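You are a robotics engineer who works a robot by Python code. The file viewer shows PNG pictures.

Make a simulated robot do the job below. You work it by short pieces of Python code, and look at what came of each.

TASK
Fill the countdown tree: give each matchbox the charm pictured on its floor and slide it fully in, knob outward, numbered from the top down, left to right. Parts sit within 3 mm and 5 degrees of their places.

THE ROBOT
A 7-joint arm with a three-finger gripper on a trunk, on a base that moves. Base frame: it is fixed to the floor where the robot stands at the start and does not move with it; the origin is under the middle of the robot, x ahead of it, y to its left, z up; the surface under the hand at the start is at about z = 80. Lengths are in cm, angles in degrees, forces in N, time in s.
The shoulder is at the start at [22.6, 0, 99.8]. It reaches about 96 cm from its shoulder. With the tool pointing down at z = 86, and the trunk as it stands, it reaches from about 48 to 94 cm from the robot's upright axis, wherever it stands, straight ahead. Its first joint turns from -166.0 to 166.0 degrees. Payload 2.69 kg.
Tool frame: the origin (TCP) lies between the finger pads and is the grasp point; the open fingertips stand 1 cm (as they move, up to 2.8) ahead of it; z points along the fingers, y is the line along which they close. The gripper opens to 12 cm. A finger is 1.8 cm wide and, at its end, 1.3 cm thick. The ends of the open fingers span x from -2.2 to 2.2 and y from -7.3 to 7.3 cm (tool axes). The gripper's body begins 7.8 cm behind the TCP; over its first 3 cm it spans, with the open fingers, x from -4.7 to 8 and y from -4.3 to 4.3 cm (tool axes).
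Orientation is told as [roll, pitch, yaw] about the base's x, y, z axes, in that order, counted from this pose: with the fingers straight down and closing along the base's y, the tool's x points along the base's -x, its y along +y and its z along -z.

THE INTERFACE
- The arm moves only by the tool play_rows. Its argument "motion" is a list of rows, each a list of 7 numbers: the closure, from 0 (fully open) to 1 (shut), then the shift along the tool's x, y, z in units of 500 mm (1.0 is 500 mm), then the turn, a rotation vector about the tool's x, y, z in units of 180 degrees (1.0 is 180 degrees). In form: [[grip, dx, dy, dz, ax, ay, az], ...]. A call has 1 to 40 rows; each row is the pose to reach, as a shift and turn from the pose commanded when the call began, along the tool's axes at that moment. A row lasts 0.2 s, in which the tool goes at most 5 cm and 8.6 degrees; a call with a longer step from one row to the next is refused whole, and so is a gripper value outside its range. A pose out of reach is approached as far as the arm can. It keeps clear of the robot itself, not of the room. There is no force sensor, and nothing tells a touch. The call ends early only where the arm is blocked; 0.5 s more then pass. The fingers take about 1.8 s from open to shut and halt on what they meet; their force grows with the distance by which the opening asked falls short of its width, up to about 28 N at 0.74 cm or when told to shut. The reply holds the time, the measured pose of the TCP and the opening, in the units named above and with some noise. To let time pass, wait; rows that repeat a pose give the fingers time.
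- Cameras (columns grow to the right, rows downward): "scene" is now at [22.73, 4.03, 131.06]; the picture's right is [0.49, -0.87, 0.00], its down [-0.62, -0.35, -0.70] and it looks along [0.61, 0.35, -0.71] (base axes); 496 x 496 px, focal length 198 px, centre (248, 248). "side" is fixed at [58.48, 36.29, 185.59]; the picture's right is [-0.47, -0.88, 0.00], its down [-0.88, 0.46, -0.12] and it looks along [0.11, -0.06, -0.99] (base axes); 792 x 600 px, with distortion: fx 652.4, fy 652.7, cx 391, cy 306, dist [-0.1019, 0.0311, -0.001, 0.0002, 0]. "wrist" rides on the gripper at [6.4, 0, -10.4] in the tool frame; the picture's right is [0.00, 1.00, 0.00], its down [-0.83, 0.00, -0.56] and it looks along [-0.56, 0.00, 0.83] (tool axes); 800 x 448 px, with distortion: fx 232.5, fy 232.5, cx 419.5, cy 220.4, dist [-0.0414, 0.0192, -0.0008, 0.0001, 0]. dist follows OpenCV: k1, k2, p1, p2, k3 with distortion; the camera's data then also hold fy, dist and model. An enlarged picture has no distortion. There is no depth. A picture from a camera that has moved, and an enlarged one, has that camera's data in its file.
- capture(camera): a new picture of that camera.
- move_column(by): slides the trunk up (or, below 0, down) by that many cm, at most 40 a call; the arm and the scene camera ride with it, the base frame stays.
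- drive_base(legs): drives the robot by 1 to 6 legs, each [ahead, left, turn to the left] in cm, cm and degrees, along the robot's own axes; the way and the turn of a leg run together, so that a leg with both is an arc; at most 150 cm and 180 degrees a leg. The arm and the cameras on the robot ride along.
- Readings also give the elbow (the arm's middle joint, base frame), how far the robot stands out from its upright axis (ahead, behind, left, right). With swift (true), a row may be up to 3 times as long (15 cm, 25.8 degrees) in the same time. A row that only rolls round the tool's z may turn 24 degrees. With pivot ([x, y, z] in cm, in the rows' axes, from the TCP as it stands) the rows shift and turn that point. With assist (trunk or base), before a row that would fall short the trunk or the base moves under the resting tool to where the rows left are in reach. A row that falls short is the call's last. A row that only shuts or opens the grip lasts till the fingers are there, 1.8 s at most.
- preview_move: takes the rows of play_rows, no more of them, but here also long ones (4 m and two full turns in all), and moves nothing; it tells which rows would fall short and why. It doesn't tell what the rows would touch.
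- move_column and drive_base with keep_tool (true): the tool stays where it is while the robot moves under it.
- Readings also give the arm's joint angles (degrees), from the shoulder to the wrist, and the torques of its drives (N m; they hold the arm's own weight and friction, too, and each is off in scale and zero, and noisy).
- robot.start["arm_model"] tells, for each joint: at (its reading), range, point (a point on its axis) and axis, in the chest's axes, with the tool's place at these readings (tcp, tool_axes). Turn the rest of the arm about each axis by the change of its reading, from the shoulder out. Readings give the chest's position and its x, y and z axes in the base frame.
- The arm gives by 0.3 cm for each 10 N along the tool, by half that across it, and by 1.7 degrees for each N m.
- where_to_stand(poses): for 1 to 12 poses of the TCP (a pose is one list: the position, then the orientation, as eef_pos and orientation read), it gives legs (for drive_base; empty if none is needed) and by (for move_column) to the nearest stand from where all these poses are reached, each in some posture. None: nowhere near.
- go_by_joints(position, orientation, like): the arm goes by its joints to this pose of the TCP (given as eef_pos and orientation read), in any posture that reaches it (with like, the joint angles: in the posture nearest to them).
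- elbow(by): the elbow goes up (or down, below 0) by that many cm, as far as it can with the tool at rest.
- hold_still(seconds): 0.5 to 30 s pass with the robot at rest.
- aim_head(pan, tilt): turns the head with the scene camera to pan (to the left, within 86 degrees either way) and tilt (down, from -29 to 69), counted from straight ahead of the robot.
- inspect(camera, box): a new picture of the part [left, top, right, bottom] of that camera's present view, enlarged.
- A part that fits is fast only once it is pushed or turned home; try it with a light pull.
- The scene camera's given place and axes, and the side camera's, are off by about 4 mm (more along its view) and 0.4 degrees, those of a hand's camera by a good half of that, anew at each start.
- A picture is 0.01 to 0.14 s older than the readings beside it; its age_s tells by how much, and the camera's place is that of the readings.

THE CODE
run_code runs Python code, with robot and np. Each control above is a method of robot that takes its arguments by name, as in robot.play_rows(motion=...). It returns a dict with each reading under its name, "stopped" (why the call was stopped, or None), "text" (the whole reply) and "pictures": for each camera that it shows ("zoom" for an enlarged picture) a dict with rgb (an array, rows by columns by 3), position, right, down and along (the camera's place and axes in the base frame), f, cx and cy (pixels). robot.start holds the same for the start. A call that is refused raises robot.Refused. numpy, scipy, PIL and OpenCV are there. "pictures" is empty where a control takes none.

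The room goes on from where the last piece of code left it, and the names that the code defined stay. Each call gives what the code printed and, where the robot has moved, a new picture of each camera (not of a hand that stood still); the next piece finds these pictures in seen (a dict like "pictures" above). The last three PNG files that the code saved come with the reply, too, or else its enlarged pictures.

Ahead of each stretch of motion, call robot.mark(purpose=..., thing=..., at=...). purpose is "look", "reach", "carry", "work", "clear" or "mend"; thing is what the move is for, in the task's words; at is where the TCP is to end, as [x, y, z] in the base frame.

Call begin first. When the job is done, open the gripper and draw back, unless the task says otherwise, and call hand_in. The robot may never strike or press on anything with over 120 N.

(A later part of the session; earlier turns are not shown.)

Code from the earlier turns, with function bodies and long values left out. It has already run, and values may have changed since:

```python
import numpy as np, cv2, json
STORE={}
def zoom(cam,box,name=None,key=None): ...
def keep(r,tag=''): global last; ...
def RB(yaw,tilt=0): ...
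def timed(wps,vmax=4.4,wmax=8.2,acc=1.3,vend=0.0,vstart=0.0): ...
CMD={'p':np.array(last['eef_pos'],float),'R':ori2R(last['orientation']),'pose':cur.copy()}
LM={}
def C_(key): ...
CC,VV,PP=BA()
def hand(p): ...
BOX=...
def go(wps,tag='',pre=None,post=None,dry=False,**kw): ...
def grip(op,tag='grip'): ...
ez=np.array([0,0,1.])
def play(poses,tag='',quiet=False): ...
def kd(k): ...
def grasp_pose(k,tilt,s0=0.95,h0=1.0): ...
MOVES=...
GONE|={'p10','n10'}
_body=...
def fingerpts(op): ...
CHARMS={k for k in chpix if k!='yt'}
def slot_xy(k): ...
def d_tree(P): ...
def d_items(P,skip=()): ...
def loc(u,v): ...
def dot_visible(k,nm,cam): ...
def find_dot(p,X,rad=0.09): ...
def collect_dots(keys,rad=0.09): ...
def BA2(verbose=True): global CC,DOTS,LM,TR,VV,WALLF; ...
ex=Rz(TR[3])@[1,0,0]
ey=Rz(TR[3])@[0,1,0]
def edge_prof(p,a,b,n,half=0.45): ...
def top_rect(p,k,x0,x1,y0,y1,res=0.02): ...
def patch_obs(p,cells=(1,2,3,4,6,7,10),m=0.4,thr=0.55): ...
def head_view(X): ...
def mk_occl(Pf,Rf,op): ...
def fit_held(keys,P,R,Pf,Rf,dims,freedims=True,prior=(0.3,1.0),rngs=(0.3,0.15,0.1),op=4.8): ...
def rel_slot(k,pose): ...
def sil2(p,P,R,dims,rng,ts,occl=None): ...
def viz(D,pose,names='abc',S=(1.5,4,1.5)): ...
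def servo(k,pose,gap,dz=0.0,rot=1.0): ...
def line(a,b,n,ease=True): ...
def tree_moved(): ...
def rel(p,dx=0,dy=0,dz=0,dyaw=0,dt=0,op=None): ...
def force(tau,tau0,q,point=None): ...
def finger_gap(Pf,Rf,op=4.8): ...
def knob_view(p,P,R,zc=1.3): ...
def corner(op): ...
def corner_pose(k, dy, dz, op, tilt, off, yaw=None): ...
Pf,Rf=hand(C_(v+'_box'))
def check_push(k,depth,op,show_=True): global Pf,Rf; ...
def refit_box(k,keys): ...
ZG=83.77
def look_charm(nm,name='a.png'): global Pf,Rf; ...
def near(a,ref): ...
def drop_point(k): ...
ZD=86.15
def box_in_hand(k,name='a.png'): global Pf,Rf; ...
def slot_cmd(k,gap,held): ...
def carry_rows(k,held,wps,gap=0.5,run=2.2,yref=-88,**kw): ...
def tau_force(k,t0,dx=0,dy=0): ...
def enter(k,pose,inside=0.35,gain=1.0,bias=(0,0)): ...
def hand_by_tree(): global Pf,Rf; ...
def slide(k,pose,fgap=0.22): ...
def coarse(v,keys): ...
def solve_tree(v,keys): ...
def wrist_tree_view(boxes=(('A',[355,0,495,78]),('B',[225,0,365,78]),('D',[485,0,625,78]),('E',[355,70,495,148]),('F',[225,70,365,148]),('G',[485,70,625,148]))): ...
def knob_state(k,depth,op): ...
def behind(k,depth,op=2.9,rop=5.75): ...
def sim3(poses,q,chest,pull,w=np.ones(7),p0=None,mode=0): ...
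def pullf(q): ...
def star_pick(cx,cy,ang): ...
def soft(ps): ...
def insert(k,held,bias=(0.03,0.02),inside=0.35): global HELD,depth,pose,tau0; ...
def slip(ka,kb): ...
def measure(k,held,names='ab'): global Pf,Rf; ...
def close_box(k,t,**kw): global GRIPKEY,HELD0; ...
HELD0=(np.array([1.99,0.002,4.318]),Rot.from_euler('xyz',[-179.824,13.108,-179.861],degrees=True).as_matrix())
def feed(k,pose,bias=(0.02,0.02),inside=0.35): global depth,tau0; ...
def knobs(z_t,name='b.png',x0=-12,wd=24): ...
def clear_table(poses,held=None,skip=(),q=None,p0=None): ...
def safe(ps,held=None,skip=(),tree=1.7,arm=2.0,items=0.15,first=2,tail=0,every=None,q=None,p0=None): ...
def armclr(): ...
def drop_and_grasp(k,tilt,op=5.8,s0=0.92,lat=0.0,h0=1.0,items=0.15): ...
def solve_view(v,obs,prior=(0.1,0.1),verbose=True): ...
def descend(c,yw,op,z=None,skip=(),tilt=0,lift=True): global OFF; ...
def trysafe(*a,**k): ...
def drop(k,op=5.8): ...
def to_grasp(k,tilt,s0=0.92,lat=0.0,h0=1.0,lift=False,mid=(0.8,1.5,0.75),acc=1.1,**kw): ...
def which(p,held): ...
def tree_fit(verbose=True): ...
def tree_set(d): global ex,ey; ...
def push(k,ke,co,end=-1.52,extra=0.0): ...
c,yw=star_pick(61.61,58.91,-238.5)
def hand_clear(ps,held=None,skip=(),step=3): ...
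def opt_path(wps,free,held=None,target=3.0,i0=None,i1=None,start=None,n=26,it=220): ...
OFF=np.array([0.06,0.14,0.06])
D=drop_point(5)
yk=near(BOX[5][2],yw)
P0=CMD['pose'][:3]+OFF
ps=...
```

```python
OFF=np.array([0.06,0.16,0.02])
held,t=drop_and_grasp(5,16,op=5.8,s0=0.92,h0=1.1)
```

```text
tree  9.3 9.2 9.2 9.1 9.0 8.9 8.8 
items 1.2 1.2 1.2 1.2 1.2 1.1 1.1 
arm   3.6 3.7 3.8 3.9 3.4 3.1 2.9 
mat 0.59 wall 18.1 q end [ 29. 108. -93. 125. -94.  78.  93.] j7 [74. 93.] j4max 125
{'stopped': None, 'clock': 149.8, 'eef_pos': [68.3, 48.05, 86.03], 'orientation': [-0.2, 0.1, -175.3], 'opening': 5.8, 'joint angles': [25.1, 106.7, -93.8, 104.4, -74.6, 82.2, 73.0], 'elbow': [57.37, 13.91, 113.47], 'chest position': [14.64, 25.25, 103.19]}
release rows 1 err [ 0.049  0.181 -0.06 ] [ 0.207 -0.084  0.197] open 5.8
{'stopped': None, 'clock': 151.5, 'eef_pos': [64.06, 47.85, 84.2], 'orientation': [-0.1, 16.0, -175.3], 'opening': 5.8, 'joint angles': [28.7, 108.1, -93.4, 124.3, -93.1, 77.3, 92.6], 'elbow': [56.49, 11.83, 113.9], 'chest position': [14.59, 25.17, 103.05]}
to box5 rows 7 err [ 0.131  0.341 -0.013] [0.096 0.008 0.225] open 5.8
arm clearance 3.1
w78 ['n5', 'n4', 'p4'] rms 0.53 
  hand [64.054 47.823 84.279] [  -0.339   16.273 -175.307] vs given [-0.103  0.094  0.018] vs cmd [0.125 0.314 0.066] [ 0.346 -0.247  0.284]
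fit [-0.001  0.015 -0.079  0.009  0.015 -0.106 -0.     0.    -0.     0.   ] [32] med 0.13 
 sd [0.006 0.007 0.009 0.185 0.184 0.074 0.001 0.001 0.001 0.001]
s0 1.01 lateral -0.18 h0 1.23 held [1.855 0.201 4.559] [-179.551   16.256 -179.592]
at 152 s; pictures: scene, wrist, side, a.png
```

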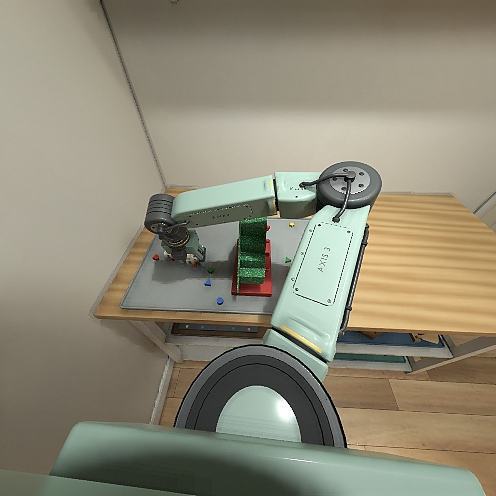

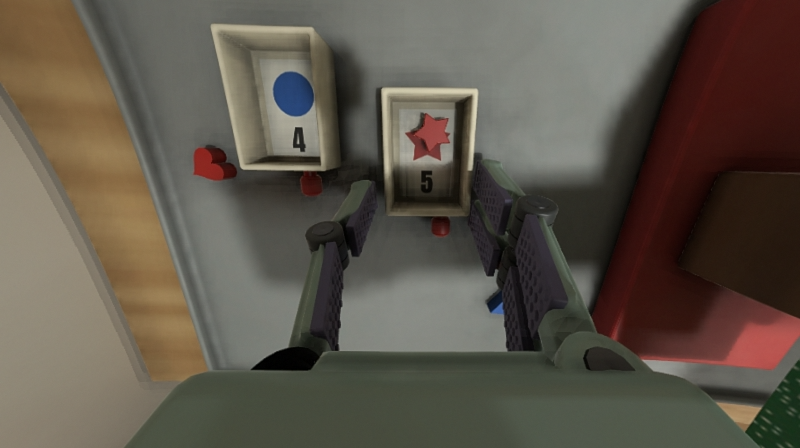

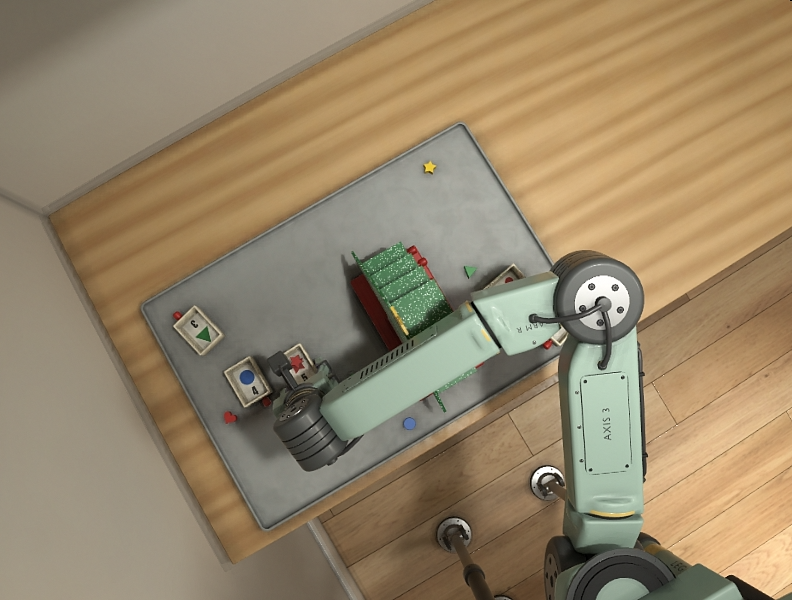

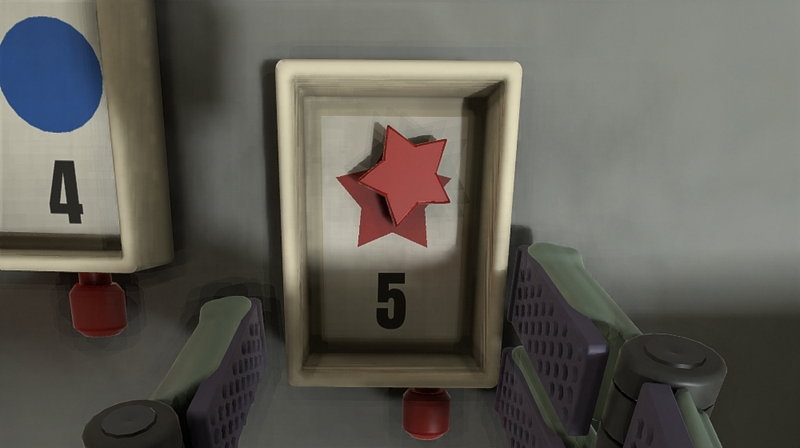

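```python
HELD=close_box(5,t,s0=1.0,h0=1.2)
OFF=np.array([0.08,0.16,0.06]);E=slot_cmd(5,0.5,HELD);print(E)
for m in MOVES:
    if m[0] in('carry box7','carry box10'): print(np.round(m[2][::2,:5],1))
for wps in ([[63.5,47.6,89,-175,16],[57,42,99,-160,16],[52.5,29,104,-130,16],[56,16,101,-100,16]],
            [[63.5,47.6,89,-175,16],[56,42,99,-165,16],[51,28,103,-135,16],[55,15,100,-103,16]],):
    ps,E=carry_rows(5,HELD,wps);print(len(ps));trysafe(ps,HELD,tail=5,tree=2.3,skip=(5,))
```

```text
{'stopped': None, 'clock': 152.6, 'eef_pos': [64.05, 47.85, 84.21], 'orientation': [-0.1, 16.0, -175.3], 'opening': 4.78, 'joint angles': [28.7, 108.1, -93.4, 124.3, -93.1, 77.3, 92.6], 'elbow': [56.49, 11.83, 113.9], 'chest position': [14.58, 25.17, 103.05]}
grip box5 rows 1 err [ 0.121  0.341 -0.003] [0.096 0.008 0.225] open 4.78
w79 ['n4', 'p4'] rms 0.5 
  hand [64.045 47.791 84.295] [  -0.355   16.271 -175.251] vs given [-0.102  0.069  0.024] vs cmd [0.116 0.282 0.082] [ 0.362 -0.243  0.345]
fit [-0.008 -0.162 -0.019 -0.01   0.045  0.441 -0.     0.    -0.    -0.   ] [27] med 0.16 
 sd [0.006 0.008 0.009 0.186 0.201 0.103 0.001 0.001 0.001 0.001]
s0 0.99 lateral 0.01 h0 1.19 held [ 1.886 -0.003  4.524] [-179.697   16.227  179.901]
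[ 65.254  17.618  95.07  -87.783  16.126   4.5  ]
[[ 56.1  48.   84.5   6.3  12. ]
 [ 56.   47.8  88.5   5.9  12. ]
 [ 55.2  45.6  95.4  -1.4  12. ]
 [ 53.9  40.9 101.1 -16.2  12. ]
 [ 52.9  34.9 103.9 -32.4  12. ]
 [ 52.9  27.8 104.2 -48.3  12. ]
 [ 54.6  20.2 102.6 -61.   12. ]
 [ 58.7  14.6  99.5 -75.2  12. ]
 [ 65.3  13.2  95.4 -84.2  12. ]
 [ 71.7  13.9  92.2 -87.8  12. ]
 [ 73.3  17.2  91.5 -88.1  12. ]]
[[  52.5   60.3   84.6 -204.5   12. ]
 [  52.6   60.    88.7 -202.4   12. ]
 [  52.4   56.1   95.1 -194.3   12. ]
 [  52.2   49.9  100.3 -181.7   12. ]
 [  52.    43.   104.1 -166.1   12. ]
 [  51.9   36.   105.7 -150.3   12. ]
 [  52.1   28.3  105.4 -134.5   12. ]
 [  52.6   21.   104.6 -118.7   12. ]
 [  54.1   14.9  100.7 -104.2   12. ]
 [  56.3   13.1   94.1  -91.6   12. ]
 [  57.    15.2   91.6  -87.8   12. ]
 [  57.    16.6   91.6  -87.8   12. ]
 [  56.9   17.4   91.6  -87.8   12. ]]
22
tree  9.4 9.6 9.7 9.9 8.9 6.9 4.8 3.2 2.7 1.8 1.5 2.1 1.5 1.8 2.7 3.0 2.5 1.6 1.4 1.3 0.8 0.5 
items 1.6 1.8 3.0 4.9 8.0 9.9 9.9 9.9 9.9 9.9 9.9 9.9 9.9 9.9 9.9 9.8 8.5 8.2 8.2 8.2 8.2 8.3 
arm   3.4 4.4 6.2 8.7 9.9 9.9 9.9 9.9 9.9 9.9 9.9 9.9 9.9 9.9 9.9 9.9 9.9 9.9 9.9 9.9 9.9 9.9 
mat 0.18 wall 19.0 q end [ 74.  92. -69. 113. -67.  98. -48.] j7 [-52.  93.] j4max 137
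NOT SAFE
23
tree  9.4 9.6 9.7 9.9 9.4 7.8 5.7 3.8 2.8 1.5 1.4 2.6 2.3 2.7 3.3 3.0 3.2 2.5 1.6 1.4 1.3 0.8 0.5 
items 1.6 1.8 2.9 4.7 7.7 9.9 9.9 9.9 9.9 9.9 9.9 9.9 9.9 9.9 9.9 9.9 9.5 8.5 8.2 8.2 8.2 8.2 8.3 
arm   3.3 4.4 6.1 8.5 9.9 9.9 9.9 9.9 9.9 9.9 9.9 9.9 9.9 9.9 9.9 9.9 9.9 9.9 9.9 9.9 9.9 9.9 9.9 
mat 0.17 wall 19.0 q end [ 74.  92. -69. 113. -67.  98. -48.] j7 [-52.  93.] j4max 141
NOT SAFE
at 153 s; pictures: scene, wrist, side, a.png
```

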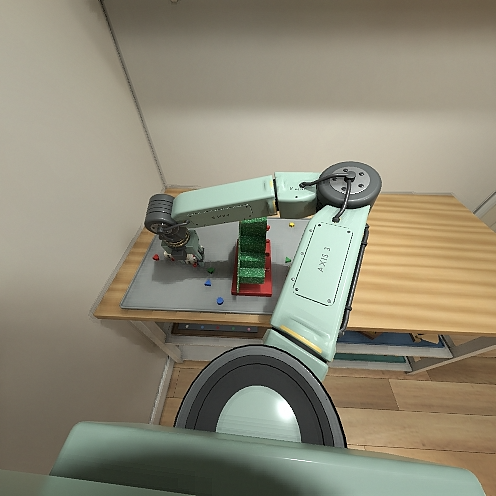

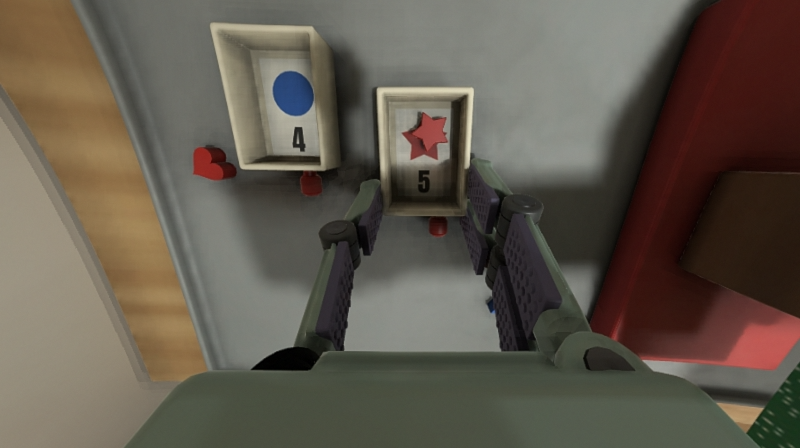

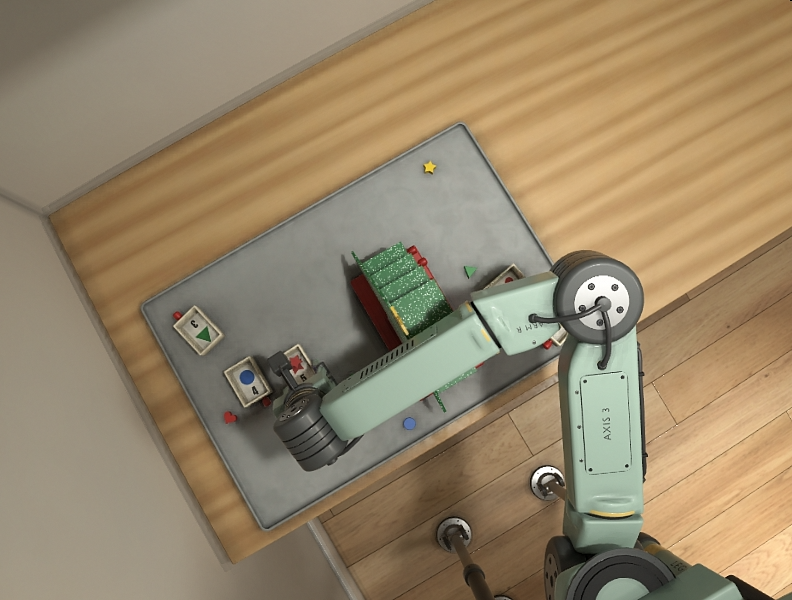

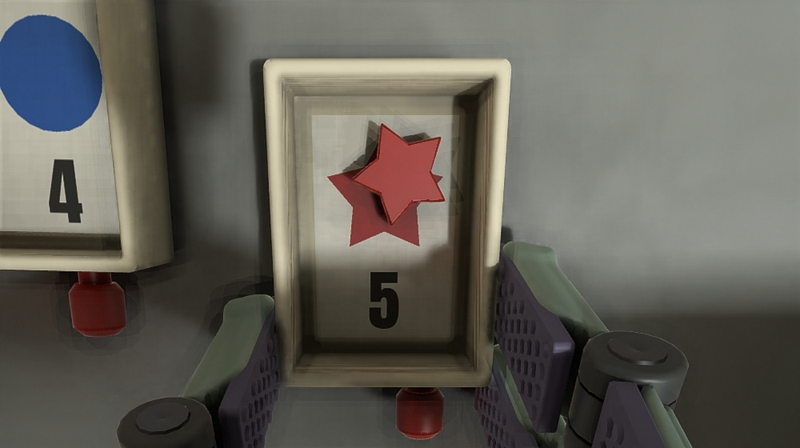

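```python
for wps in ([[63.6,47.7,89,-175,16],[56.5,43,100.5,-160,16],[52,28.5,105.8,-130,16],[56,15,101.5,-100,16]],
            [[63.6,47.7,89,-175,16],[56.5,43.5,100.5,-160,16],[51.7,29,106.3,-130,16],[55.5,14.8,101.8,-101,16]],):
    ps,E=carry_rows(5,HELD,wps);print(len(ps));Q=trysafe(ps,HELD,tail=5,tree=2.3,skip=(5,))
```

```text
23
tree  9.4 9.6 9.8 9.9 9.9 8.5 7.1 5.2 4.3 3.5 2.9 3.1 3.3 2.8 3.1 3.2 3.3 2.5 1.6 1.4 1.3 0.8 0.5 
items 1.6 1.8 2.9 4.6 7.7 9.9 9.9 9.9 9.9 9.9 9.9 9.9 9.9 9.9 9.9 9.9 9.8 8.5 8.2 8.2 8.2 8.2 8.3 
arm   3.4 4.4 6.1 8.6 9.9 9.9 9.9 9.9 9.9 9.9 9.9 9.9 9.9 9.9 9.9 9.9 9.9 9.9 9.9 9.9 9.9 9.9 9.9 
mat 0.17 wall 19.0 q end [ 74.  92. -69. 113. -67.  98. -48.] j7 [-52.  93.] j4max 135
23
tree  9.4 9.6 9.8 9.9 9.9 8.7 7.4 5.6 4.9 4.1 3.5 3.6 3.7 3.3 3.4 3.3 3.4 2.5 1.6 1.4 1.3 0.8 0.5 
items 1.6 1.8 2.9 4.8 7.9 9.9 9.9 9.9 9.9 9.9 9.9 9.9 9.9 9.9 9.9 9.9 9.9 8.5 8.2 8.2 8.2 8.2 8.3 
arm   3.4 4.4 6.2 8.8 9.9 9.9 9.9 9.9 9.9 9.9 9.9 9.9 9.9 9.9 9.9 9.9 9.9 9.9 9.9 9.9 9.9 9.9 9.9 
mat 0.18 wall 19.0 q end [ 74.  92. -69. 113. -67.  98. -48.] j7 [-52.  93.] j4max 135
at 153 s; pictures: none, as the robot has not moved
```

```python
k=5
robot.mark(purpose='carry',thing='matchbox 5',at=[float(x) for x in E[:3]])
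play(ps,'carry box5')
pose,HELD,v=measure(k,HELD0);b,a=rel_slot(k,pose);tree_fit()
```

```text
{'stopped': None, 'clock': 157.5, 'eef_pos': [65.22, 17.75, 94.98], 'orientation': [0.2, 15.9, -87.9], 'opening': 4.78, 'joint angles': [74.8, 93.4, -70.0, 113.4, -66.2, 96.4, -48.6], 'elbow': [37.4, -8.77, 106.61], 'chest position': [14.65, 25.16, 103.26]}
carry box5 rows 23 err [-0.034  0.132 -0.09 ] [-0.219 -0.201 -0.173] open 4.78
w80 n 77 med res 0.13
hand vs cmd [-0.04   0.126 -0.038] slip px (number, charm) [(-0.1, 0.1, 0.88), (6.9, -2.4, 0.37)]
h81 n 36 med res 0.11
fit [-0.006 -0.002  0.011 -0.006 -0.001 -0.073  0.     0.     0.    -0.   ] [26, 16] med 0.2 
 sd [0.006 0.007 0.007 0.171 0.17  0.093 0.001 0.001 0.001 0.001]
head edge residuals [ 0.01 -0.01  0.01 -0.    0.02 -0.   -0.01  0.    0.01  0.02 -0.    0.01  0.    0.    0.01  0.01]
back centre [-0.088 -0.534 -0.097] front centre [-0.095 -7.133 -0.097] angles (pitch up, roll, yaw) [ 0.006 -0.278 -0.055]
n 27 cells [1, 2, 3, 4, 6, 7, 10] tree moved (x,y,yaw) [0.05  0.08  0.346] med res cm 0.0017
at 158 s; pictures: scene, wrist, side, a.png, b.png
```

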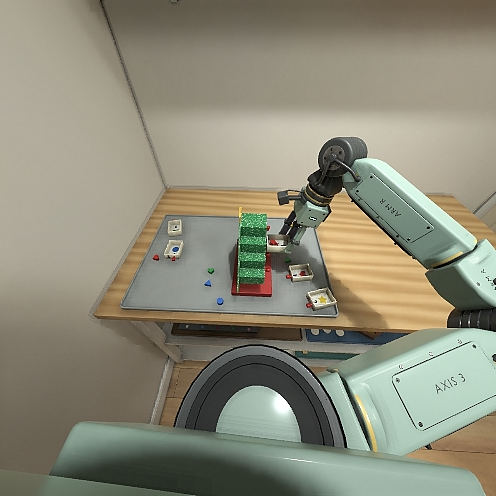

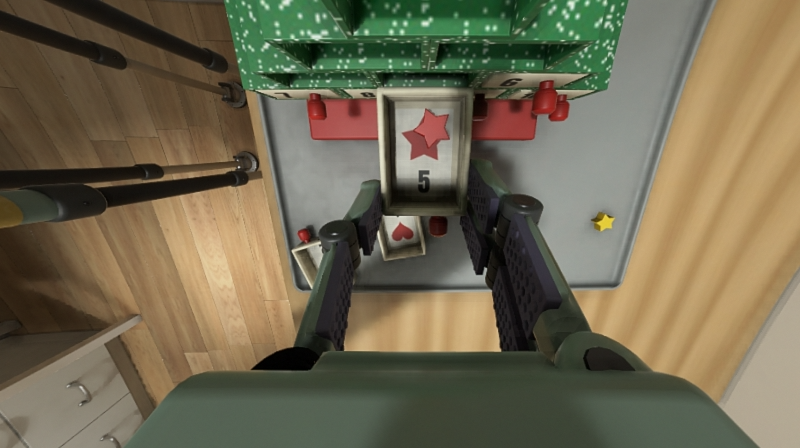

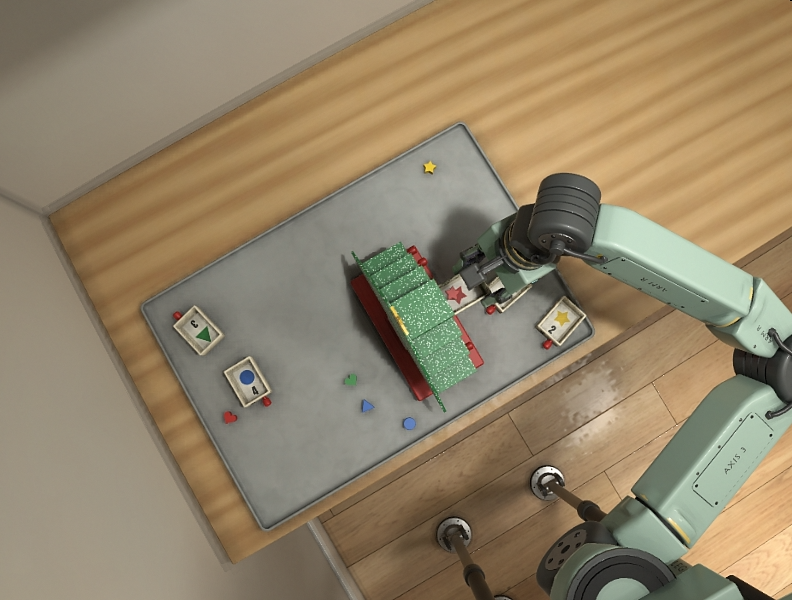

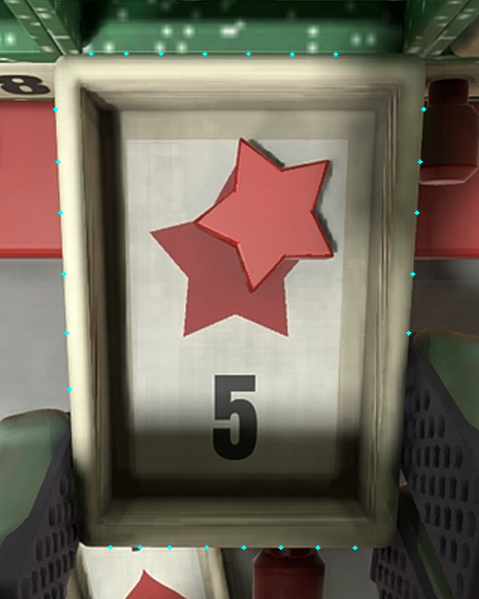

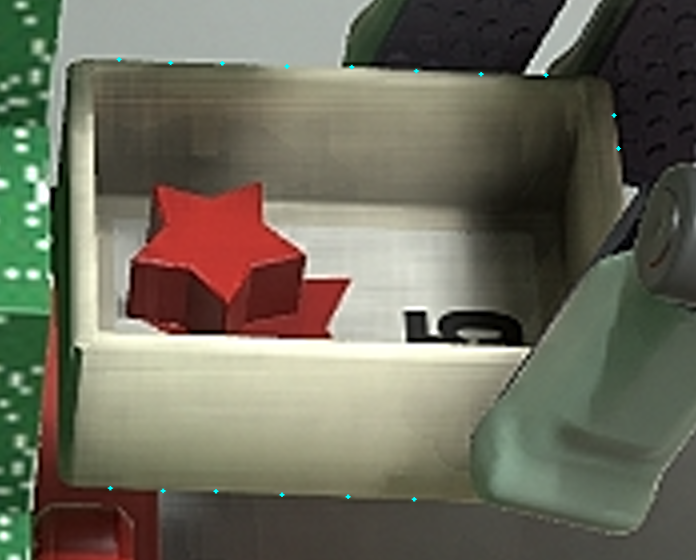

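```python
def advance(k,pose,to,bias=(0,0),gain=1.0,rot=0.5,fr=(0.3,0.65,0.9,1.0),cs=(0.7,1,1,1),tag='advance'):
    p0=CMD['pose'].copy();b,a=rel_slot(k,pose)
    E=servo(k,pose,-to,rot=rot);adv=(E[:3]-p0[:3])@ey;cor=(E-rel(p0,0,adv,0))*gain;cor[:3]+=bias[0]*ex+bias[1]*ez
    robot.mark(purpose='work',thing='matchbox %d into its slot'%k,at=[float(x) for x in E[:3]+(3.1-to)*ey])
    play([rel(p0,0,y*adv,0)+c*cor for y,c in zip(fr,cs)],tag+'%d'%k)
tau0=np.array(last['joint torques'])
advance(5,pose,-0.1,bias=(0.0,-0.05));F=tau_force(5,tau0)
pose,H2,v=measure(5,HELD0);b,a=rel_slot(5,pose)
```

```text
back centre [-0.088 -0.534 -0.097] front centre [-0.095 -7.133 -0.097] angles (pitch up, roll, yaw) [ 0.006 -0.278 -0.055]
{'stopped': None, 'clock': 158.6, 'eef_pos': [65.37, 18.14, 95.0], 'orientation': [0.1, 15.9, -87.9], 'opening': 4.78, 'joint angles': [74.1, 93.6, -70.0, 113.3, -66.1, 96.2, -48.1], 'elbow': [37.41, -8.4, 106.66], 'chest position': [14.66, 25.16, 103.26]}
advance5 rows 4 err [ 0.041  0.084 -0.117] [-0.219 -0.105 -0.172] open 4.78
force [-0.4 -0.6  0.5]
w82 n 72 med res 0.17
hand vs cmd [0.058 0.097 0.001] slip px (number, charm) [(-0.1, 0.1, 0.88), (6.9, -2.4, 0.37)]
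h83 n 36 med res 0.08
fit [-0.004  0.003  0.008  0.096  0.024 -0.029 -0.     0.     0.    -0.   ] [27, 15] med 0.23 
 sd [0.006 0.008 0.007 0.215 0.17  0.094 0.001 0.001 0.001 0.001]
head edge residuals [ 0.   -0.   -0.    0.01  0.01  0.    0.01 -0.    0.01  0.    0.01 -0.01  0.    0.02  0.01]
back centre [ 0.099 -0.132 -0.007] front centre [ 0.099 -6.732 -0.017] angles (pitch up, roll, yaw) [ 0.078 -0.392 -0.004]
at 159 s; pictures: scene, wrist, side, a.png, b.png
```

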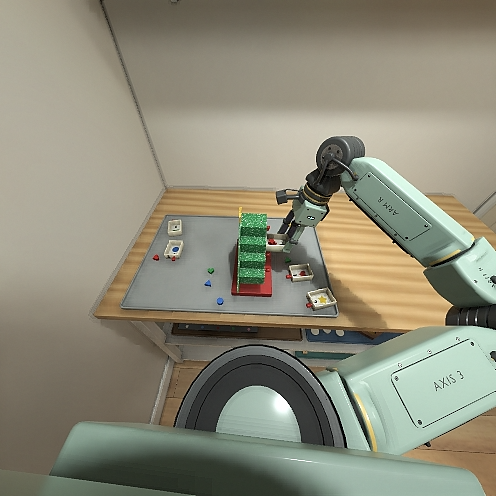

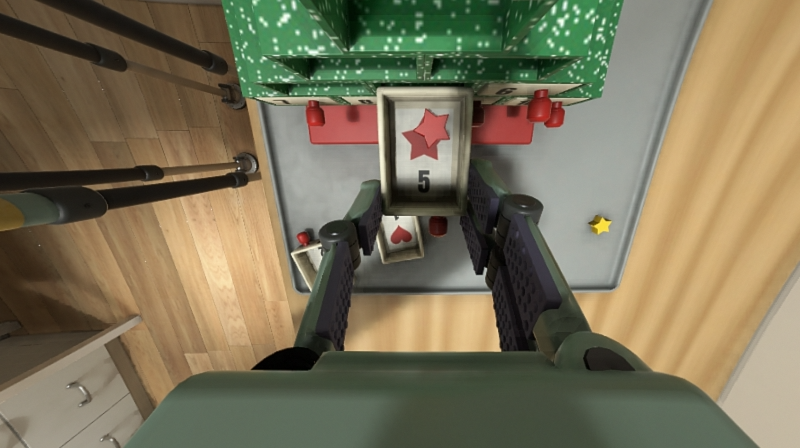

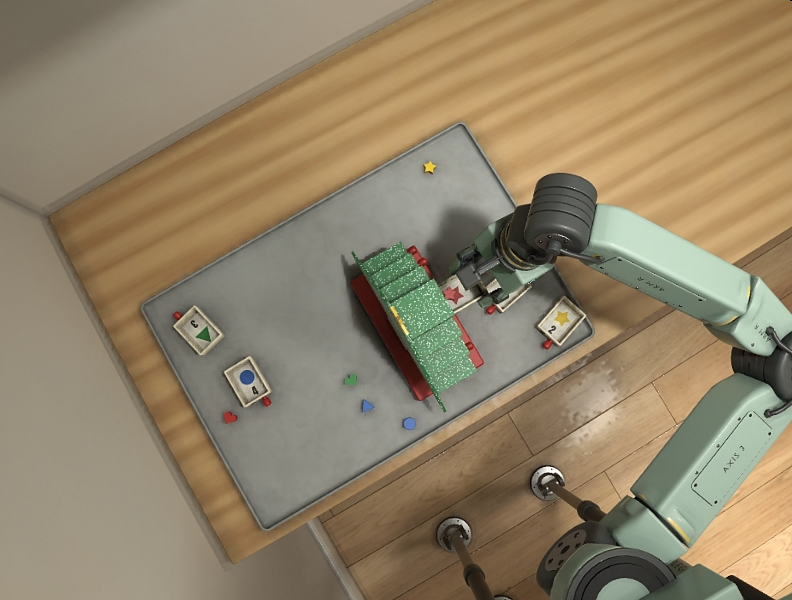

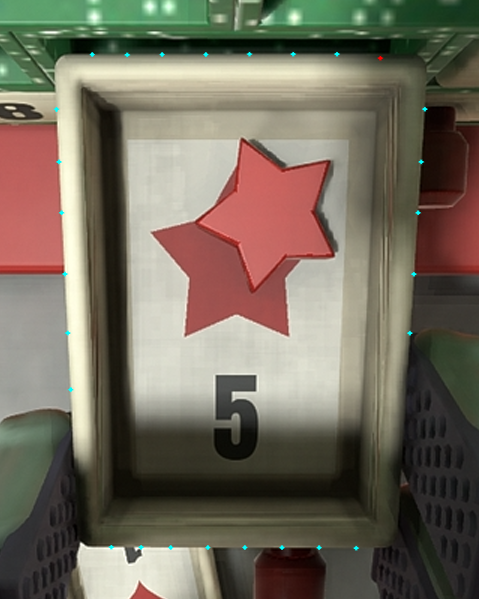

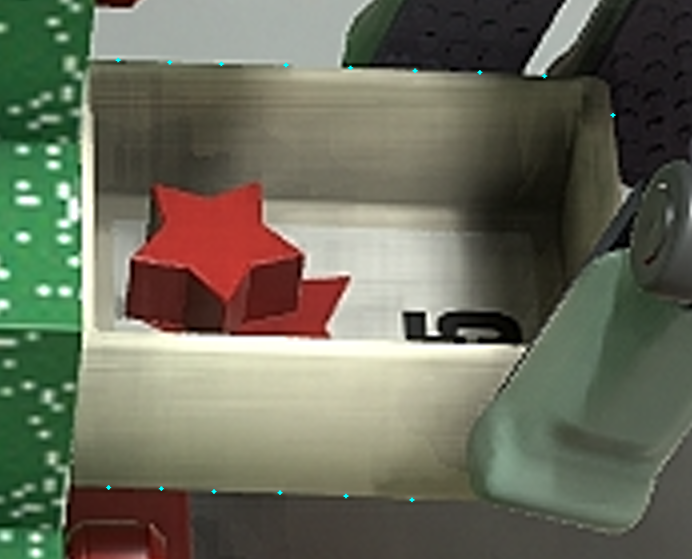

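```python
ends=[(i,m[0],m[2][-1],m[1],m[3],m[4]) for i,m in enumerate(MOVES) if m[0][:5] in('carry','enter','slide','ease6','advan','behin','push1','push9','push8','push7','push6') or 'box' not in m[0]]
for key in STORE:
    if key.startswith('w') and key.endswith('_TA'):
        v=key[:-3]
        if v not in VV: continue
        Pv,Rv=hand(C_(v+'_box'));i,tag,pe,pa,qa,qb=min(ends,key=lambda e:np.linalg.norm(e[2][:3]+[0.05,0.12,0.05]-Pv))
        print(v,tag.ljust(12),'move',np.round(pe[:3]-pa[:3],2) if np.linalg.norm(pe[:3]-pa[:3])<6 else 'long','hvc',np.round(Pv-pe[:3],3),'dq',np.round(qb-qa,1) if np.linalg.norm(pe[:3]-pa[:3])<6 else '')
```

```text
w9 carry box10  move long hvc [0.316 0.2   0.237] dq 
w11 align10      move [-0.16  0.63 -0.03] hvc [0.155 0.256 0.178] dq [-0.1  0.   0.   1.1 -0.1 -0.5  1.6]
w13 align10      move [-0.16  0.63 -0.03] hvc [0.173 0.242 0.185] dq [-0.1  0.   0.   1.1 -0.1 -0.5  1.6]
w15 probe10      move [0.02 0.48 0.02] hvc [ 0.145 -0.037  0.16 ] dq [-0.1  0.2  0.   0.3 -0.2 -0.1  0.6]
w17 probe10b     move [0.13 0.35 0.02] hvc [0.075 0.18  0.158] dq [-0.7  0.1  0.   0.   0.  -0.2  0.2]
w19 insert10     move [-0.03  2.56  0.03] hvc [0.022 0.127 0.186] dq [-2.1  0.5 -0.1  1.2  0.1 -0.8  3.3]
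w21 behind10     move [-1.09 -5.35 -0.78] hvc [0.056 0.237 0.143] dq [ 6.2 -1.1 -0.5  0.2 -0.2  0.5 -6.2]
w23 push10a      move [0.01 1.7  0.21] hvc [0.017 0.157 0.064] dq [-1.3  0.4  0.   0.9  0.1 -0.6  2.2]
w24 push10b      move [-0.08  2.42  0.04] hvc [0.013 0.095 0.032] dq [-2.1  0.4  0.   1.3  0.1 -0.9  3.2]
w28 carry box9   move long hvc [0.136 0.169 0.092] dq 
w30 enter9       move [-0.13  0.84  0.05] hvc [0.09  0.167 0.048] dq [-0.5  0.1  0.1  0.8  0.1 -0.4  1.3]
w32 behind9      move [-1.01 -5.42 -0.93] hvc [0.083 0.275 0.033] dq [ 6.5 -2.1 -0.3 -0.5 -1.   1.7 -6.9]
w34 behind9      move [-1.01 -5.42 -0.93] hvc [0.227 0.177 0.062] dq [ 6.5 -2.1 -0.3 -0.5 -1.   1.7 -6.9]
w36 push9        move [-0.09  4.13  0.25] hvc [0.138 0.001 0.097] dq [-3.6  1.1  0.2  2.4  0.4 -1.7  5.9]
w41 carry box8   move long hvc [0.02  0.182 0.038] dq 
w43 carry box8   move long hvc [0.02  0.182 0.038] dq 
w45 enter8       move [0.06 0.83 0.05] hvc [-0.01   0.202  0.071] dq [-1.   0.3  0.1  0.4  0.1 -0.4  1.3]
w47 behind8      move [-1.1  -5.34 -0.9 ] hvc [0.184 0.178 0.07 ] dq [ 6.8 -2.2 -0.4 -0.8 -1.   2.6 -7.6]
w49 push8        move [-0.01  4.08  0.23] hvc [0.072 0.087 0.039] dq [-3.8  2.1  0.   2.4  1.  -2.8  6.1]
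w53 carry box7   move long hvc [0.073 0.158 0.134] dq 
w55 enter7       move [-0.04  0.86 -0.06] hvc [0.015 0.191 0.022] dq [-0.9  0.2 -0.2  0.9 -0.1 -0.7  1.6]
w57 behind7      move [-1.09 -5.34 -0.74] hvc [0.037 0.206 0.081] dq [ 8.  -3.  -0.3 -0.9 -1.1  3.1 -8.8]
w59 push7        move [-0.07  4.07  0.23] hvc [-0.004  0.09   0.018] dq [-4.6  1.6  0.4  2.5  0.8 -2.5  7.1]
w63 carry box6   move long hvc [-0.009  0.157  0.009] dq 
w65 enter6       move [0.07 0.87 0.02] hvc [ 0.074 -0.09   0.008] dq [-1.   0.2 -0.2  0.1 -0.2 -0.3  0.9]
w67 ease6        move [-0.07 -0.    0.03] hvc [ 0.041 -0.066  0.075] dq [ 0.2 -0.1  0.2  0.1  0.1 -0.1 -0.1]
w69 enter6       move [0.07 0.87 0.02] hvc [0.06  0.045 0.1  ] dq [-1.   0.2 -0.2  0.1 -0.2 -0.3  0.9]
w71 enter6b      move [-0.01  0.4  -0.03] hvc [0.132 0.113 0.076] dq [-0.2  0.1  0.   0.5 -0.1 -0.4  0.8]
w73 behind6      move [-0.94 -5.37 -1.38] hvc [0.038 0.19  0.018] dq [ 5.3 -2.6 -0.4 -0.7 -1.4  2.3 -5.9]
w75 push6        move [-0.24  3.97  0.36] hvc [-0.053  0.077  0.119] dq [-2.3  1.9  0.1  3.2  0.9 -3.   4.9]
w80 carry box5   move long hvc [-0.04   0.126 -0.038] dq 
w82 advance5     move [0.07 0.44 0.05] hvc [0.058 0.097 0.001] dq [-0.7  0.2  0.  -0.1  0.1 -0.2  0.5]
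at 159 s; pictures: none, as the robot has not moved
```

```python
advance(5,pose,0.25,bias=(0.025,0.0),fr=(0.15,0.45,0.8,1.0),cs=(0.8,1,1,1),tag='enter');F=tau_force(5,tau0)
pose,H2,v=measure(5,HELD0);b,a=rel_slot(5,pose)
if b[1]>0.17 and abs(F[1])<2 and abs(b[0])<0.075:
    depth=slide(5,pose);F=tau_force(5,tau0);print('depth',depth)
d=tree_fit()
```

```text
back centre [ 0.099 -0.132 -0.007] front centre [ 0.099 -6.732 -0.017] angles (pitch up, roll, yaw) [ 0.078 -0.392 -0.004]
{'stopped': None, 'clock': 159.5, 'eef_pos': [65.22, 18.52, 95.15], 'orientation': [0.2, 15.9, -87.9], 'opening': 4.78, 'joint angles': [74.0, 93.7, -70.0, 113.7, -66.1, 96.0, -47.6], 'elbow': [37.62, -8.32, 106.79], 'chest position': [14.65, 25.16, 103.26]}
enter5 rows 4 err [-0.02   0.084  0.021] [-0.177 -0.199 -0.202] open 4.78
force [-0.6 -0.6  1.4]
w84 n 66 med res 0.14
hand vs cmd [0.043 0.118 0.017] slip px (number, charm) [(0.1, 0.1, 0.88), (6.9, -2.4, 0.37)]
h85 n 36 med res 0.06
fit [-0.005  0.001  0.01   0.047 -0.005 -0.042 -0.     0.     0.    -0.   ] [18, 13] med 0.2 
 sd [0.006 0.008 0.01  0.193 0.181 0.107 0.001 0.001 0.001 0.001]
head edge residuals [ 0.    0.    0.01 -0.01  0.01 -0.01  0.02  0.01  0.    0.    0.01 -0.    0.01]
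back centre [0.01  0.274 0.019] front centre [ 0.009 -6.325  0.015] angles (pitch up, roll, yaw) [ 0.036 -0.348 -0.004]
back centre [0.01  0.274 0.019] front centre [ 0.009 -6.325  0.015] angles (pitch up, roll, yaw) [ 0.036 -0.348 -0.004]
{'stopped': None, 'clock': 160.8, 'eef_pos': [65.21, 21.67, 95.2], 'orientation': [0.0, 15.9, -87.9], 'opening': 4.78, 'joint angles': [71.0, 94.5, -70.2, 115.3, -65.8, 94.4, -43.3], 'elbow': [39.38, -7.67, 107.34], 'chest position': [14.64, 25.15, 103.26]}
slide5 rows 5 err [0.096 0.225 0.09 ] [-0.184 -0.007 -0.147] open 4.78
force [-3.6 -1.8  0.3]
depth 3.2454919023461093
n 26 cells [1, 2, 3, 4, 6, 7, 10] tree moved (x,y,yaw) [0.053 0.082 0.345] med res cm 0.0016
at 161 s; pictures: scene, wrist, side, a.png, b.png
```

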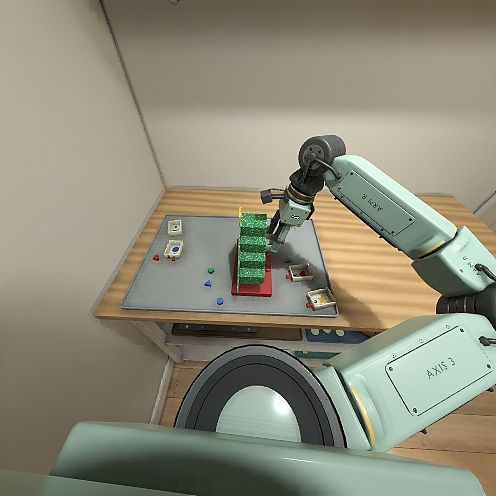

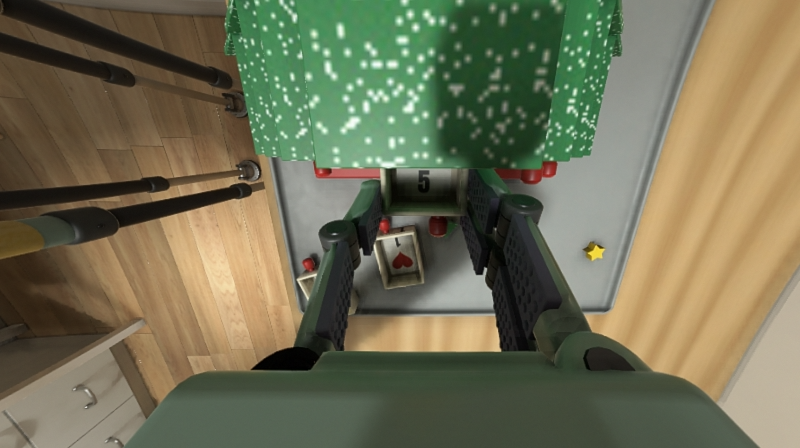

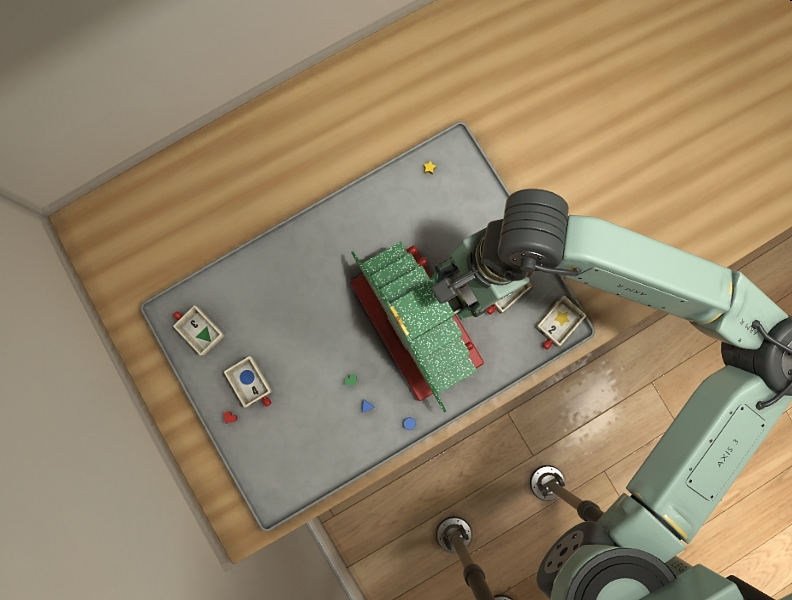

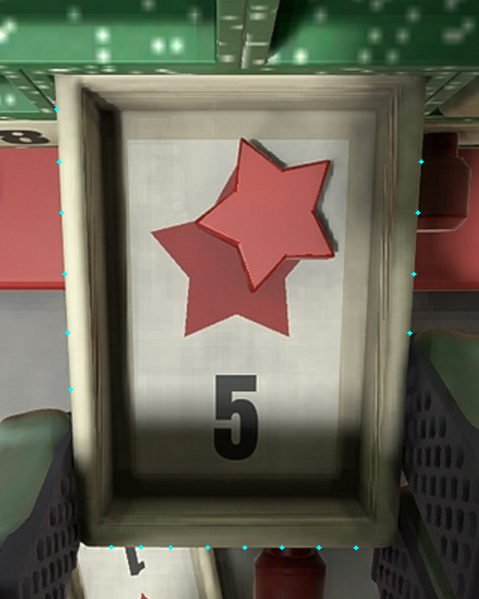

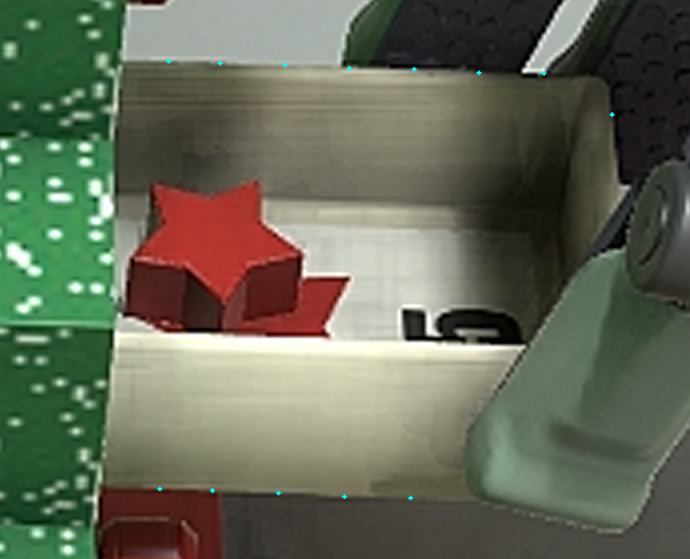

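```python
ke,co=behind(5,depth)
```

```text
{'stopped': None, 'clock': 163.1, 'eef_pos': [64.08, 16.23, 94.23], 'orientation': [0.2, 16.0, -88.0], 'opening': 2.91, 'joint angles': [77.6, 92.0, -70.3, 114.9, -66.7, 96.8, -50.3], 'elbow': [35.78, -9.35, 105.75], 'chest position': [14.65, 25.16, 103.26]}
behind5 rows 8 err [-0.015  0.154  0.269] [-0.077 -0.195 -0.302] open 2.91
w86 n 41 med res 0.13
hand vs cmd [0.012 0.22  0.196]
h87 n 37 med res 0.12
fit [-0.121  0.048 -0.005  0.167  0.1    0.75  -0.    -0.     0.     0.   ] [18, 14] med 0.39 
 sd [0.006 0.019 0.018 0.485 0.425 0.163 0.001 0.001 0.001 0.001]
knob end [ 1.008 -4.84  -0.172] corner [ 0.883 -5.415 -0.493]
at 163 s; pictures: scene, wrist, side, a.png
```

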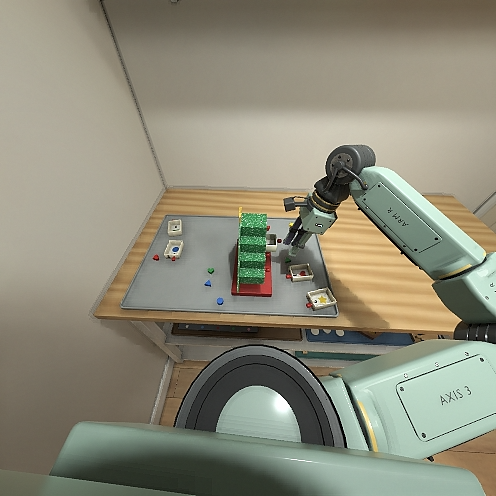

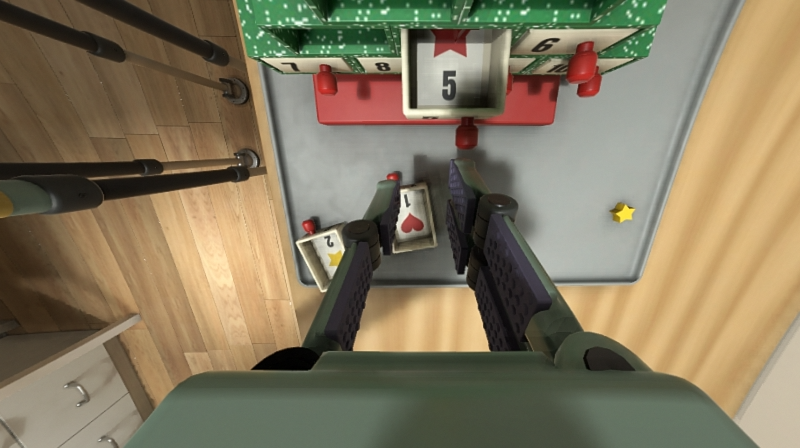

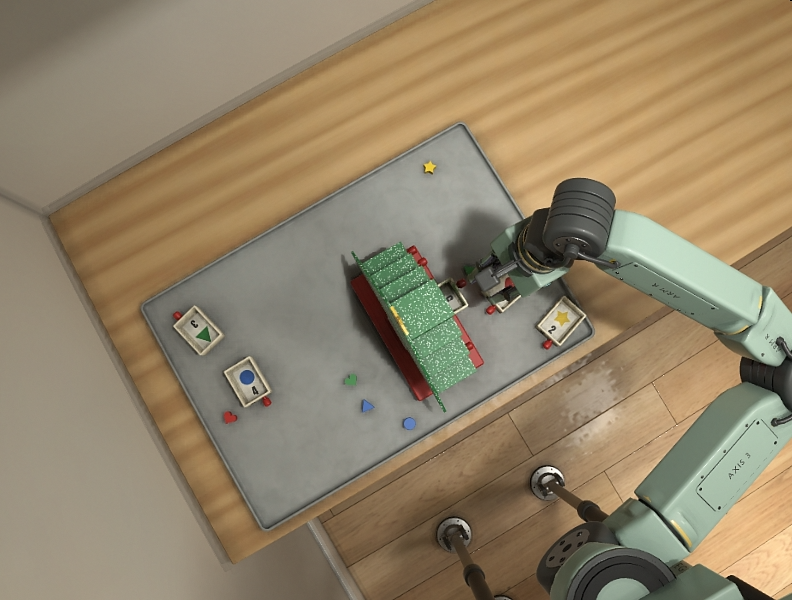

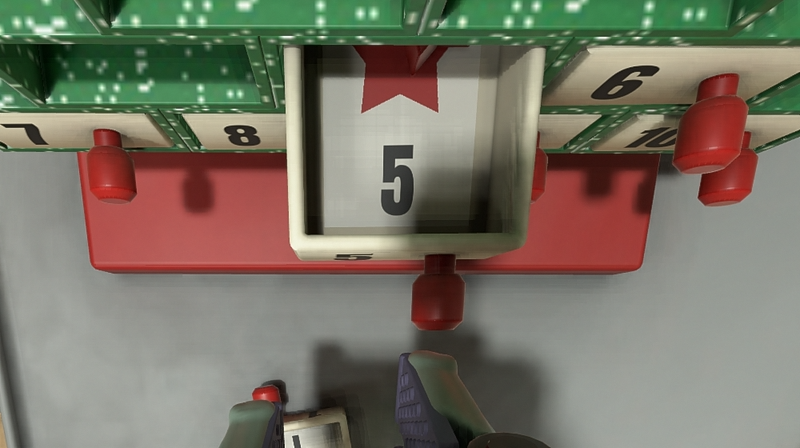

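```python
push(5,ke,co,end=-1.53,extra=0.03)
knobs(slot_xy(5)[1]);zoom('wrist',[380,110,580,220],'a.png');
```

```text
nominal corner [ 0.899 -5.494 -0.64 ]
{'stopped': None, 'clock': 165.0, 'eef_pos': [64.04, 20.11, 94.26], 'orientation': [0.1, 16.0, -88.0], 'opening': 2.91, 'joint angles': [74.1, 93.0, -70.4, 117.4, -66.3, 94.6, -44.6], 'elbow': [37.31, -8.57, 106.21], 'chest position': [14.65, 25.15, 103.26]}
push5 rows 8 err [-0.01   0.069  0.047] [-0.081 -0.099 -0.275] open 2.91
force [-0.8 -1.1 -0.6]
w88 n 60 med res 0.12
hand vs cmd [-0.014  0.127  0.023]
corner [ 0.959 -1.543 -0.417]
n 24 cells [1, 2, 3, 4, 6, 7, 10] tree moved (x,y,yaw) [0.053 0.083 0.348] med res cm 0.0012
at 165 s; pictures: scene, wrist, side, b.png, a.png
```

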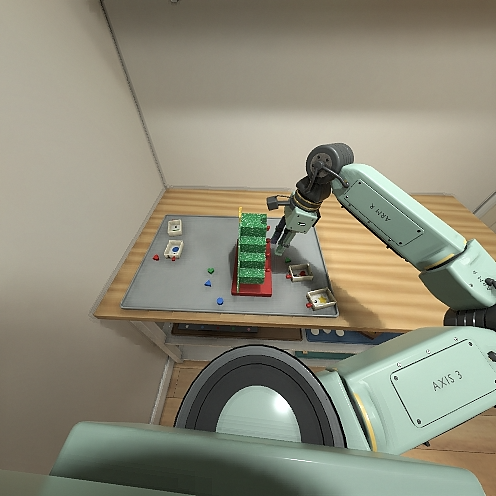

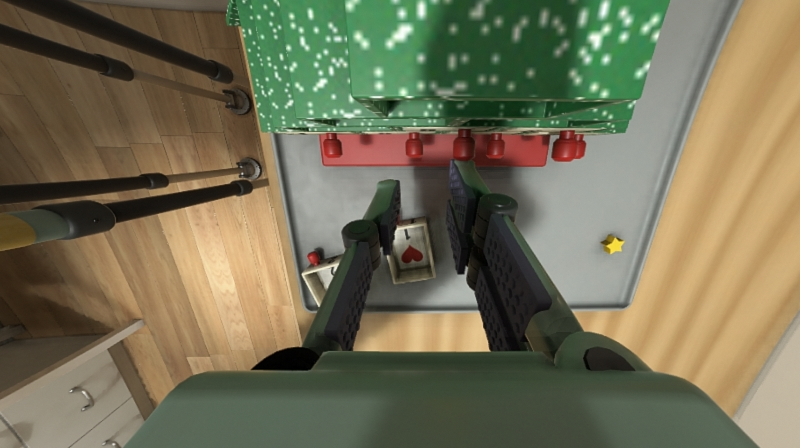

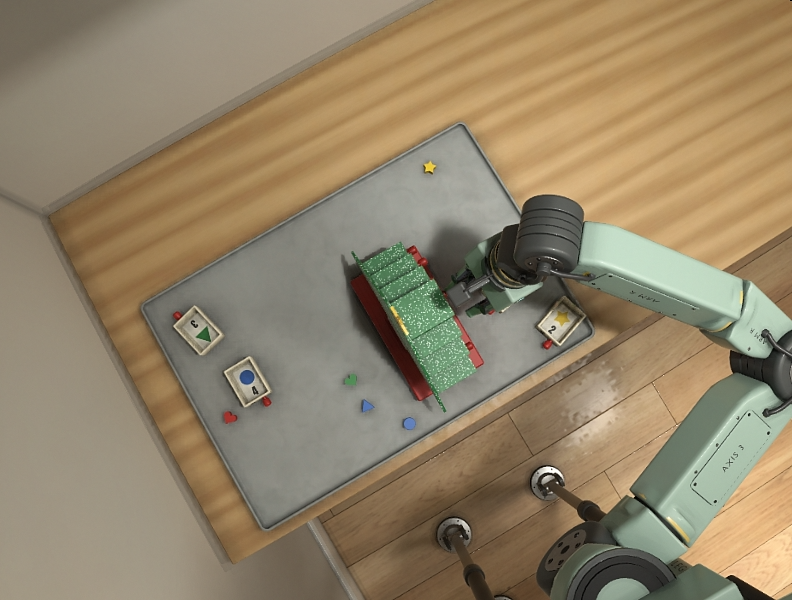

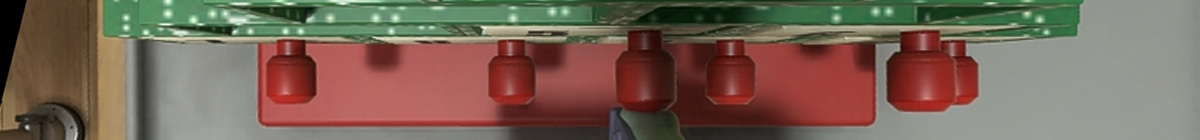

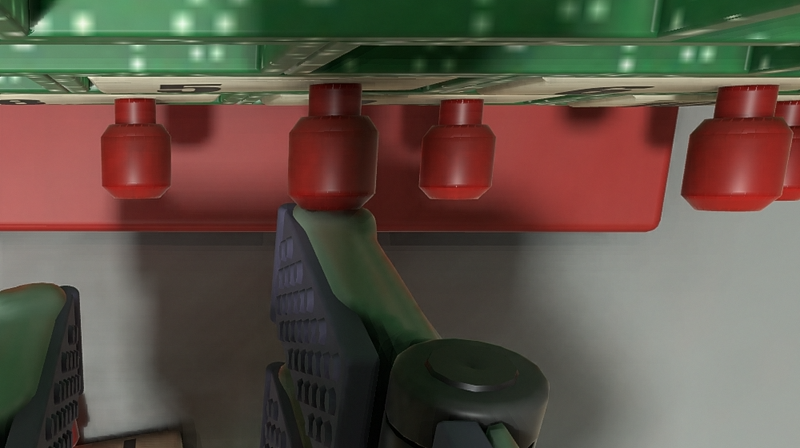

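```python
print({n:np.round(LM[n],2) for n in CHARMS})
c=LM['bc'][:2];OFF=np.array([0.08,0.14,0.04])
for yw in range(-200,-80,10):
    E=np.r_[c-OFF[:2],ZG-OFF[2],yw,0,2.7];H=np.vstack([_body,fingerpts(2.7)]);H=E[:3]+OFF+H@RB(yw,0).T
    print(yw,'tree %.2f'%d_tree(H).min(),'items %.2f'%d_items(H,('bc',)).min(),'col %.2f'%min(d_tree(H+[0,0,z]).min() for z in(0,2,4,6,8)))
```

```text
{'gh': array([61.73, 41.34, 81.09]), 'rh': array([65.45, 61.22, 81.09]), 'gt': array([68.32, 16.25, 81.09]), 'ys': array([86.59, 13.85, 81.09]), 'bc': array([51.38, 36.42, 81.09]), 'bt': array([56.92, 41.03, 81.09])}
-200 tree 0.30 items 3.31 col 0.30
-190 tree 0.38 items 3.52 col 0.38
-180 tree -0.04 items 3.84 col -0.04
-170 tree 0.20 items 4.24 col 0.20
-160 tree 0.45 items 4.69 col 0.45
-150 tree 0.60 items 4.34 col 0.60
-140 tree 0.66 items 3.99 col 0.66
-130 tree 0.43 items 3.70 col 0.43
-120 tree 0.47 items 3.37 col 0.47
-110 tree 0.24 items 2.95 col 0.24
-100 tree -0.06 items 2.67 col -0.06
-90 tree 0.29 items 2.57 col 0.29
at 165 s; pictures: none, as the robot has not moved
```

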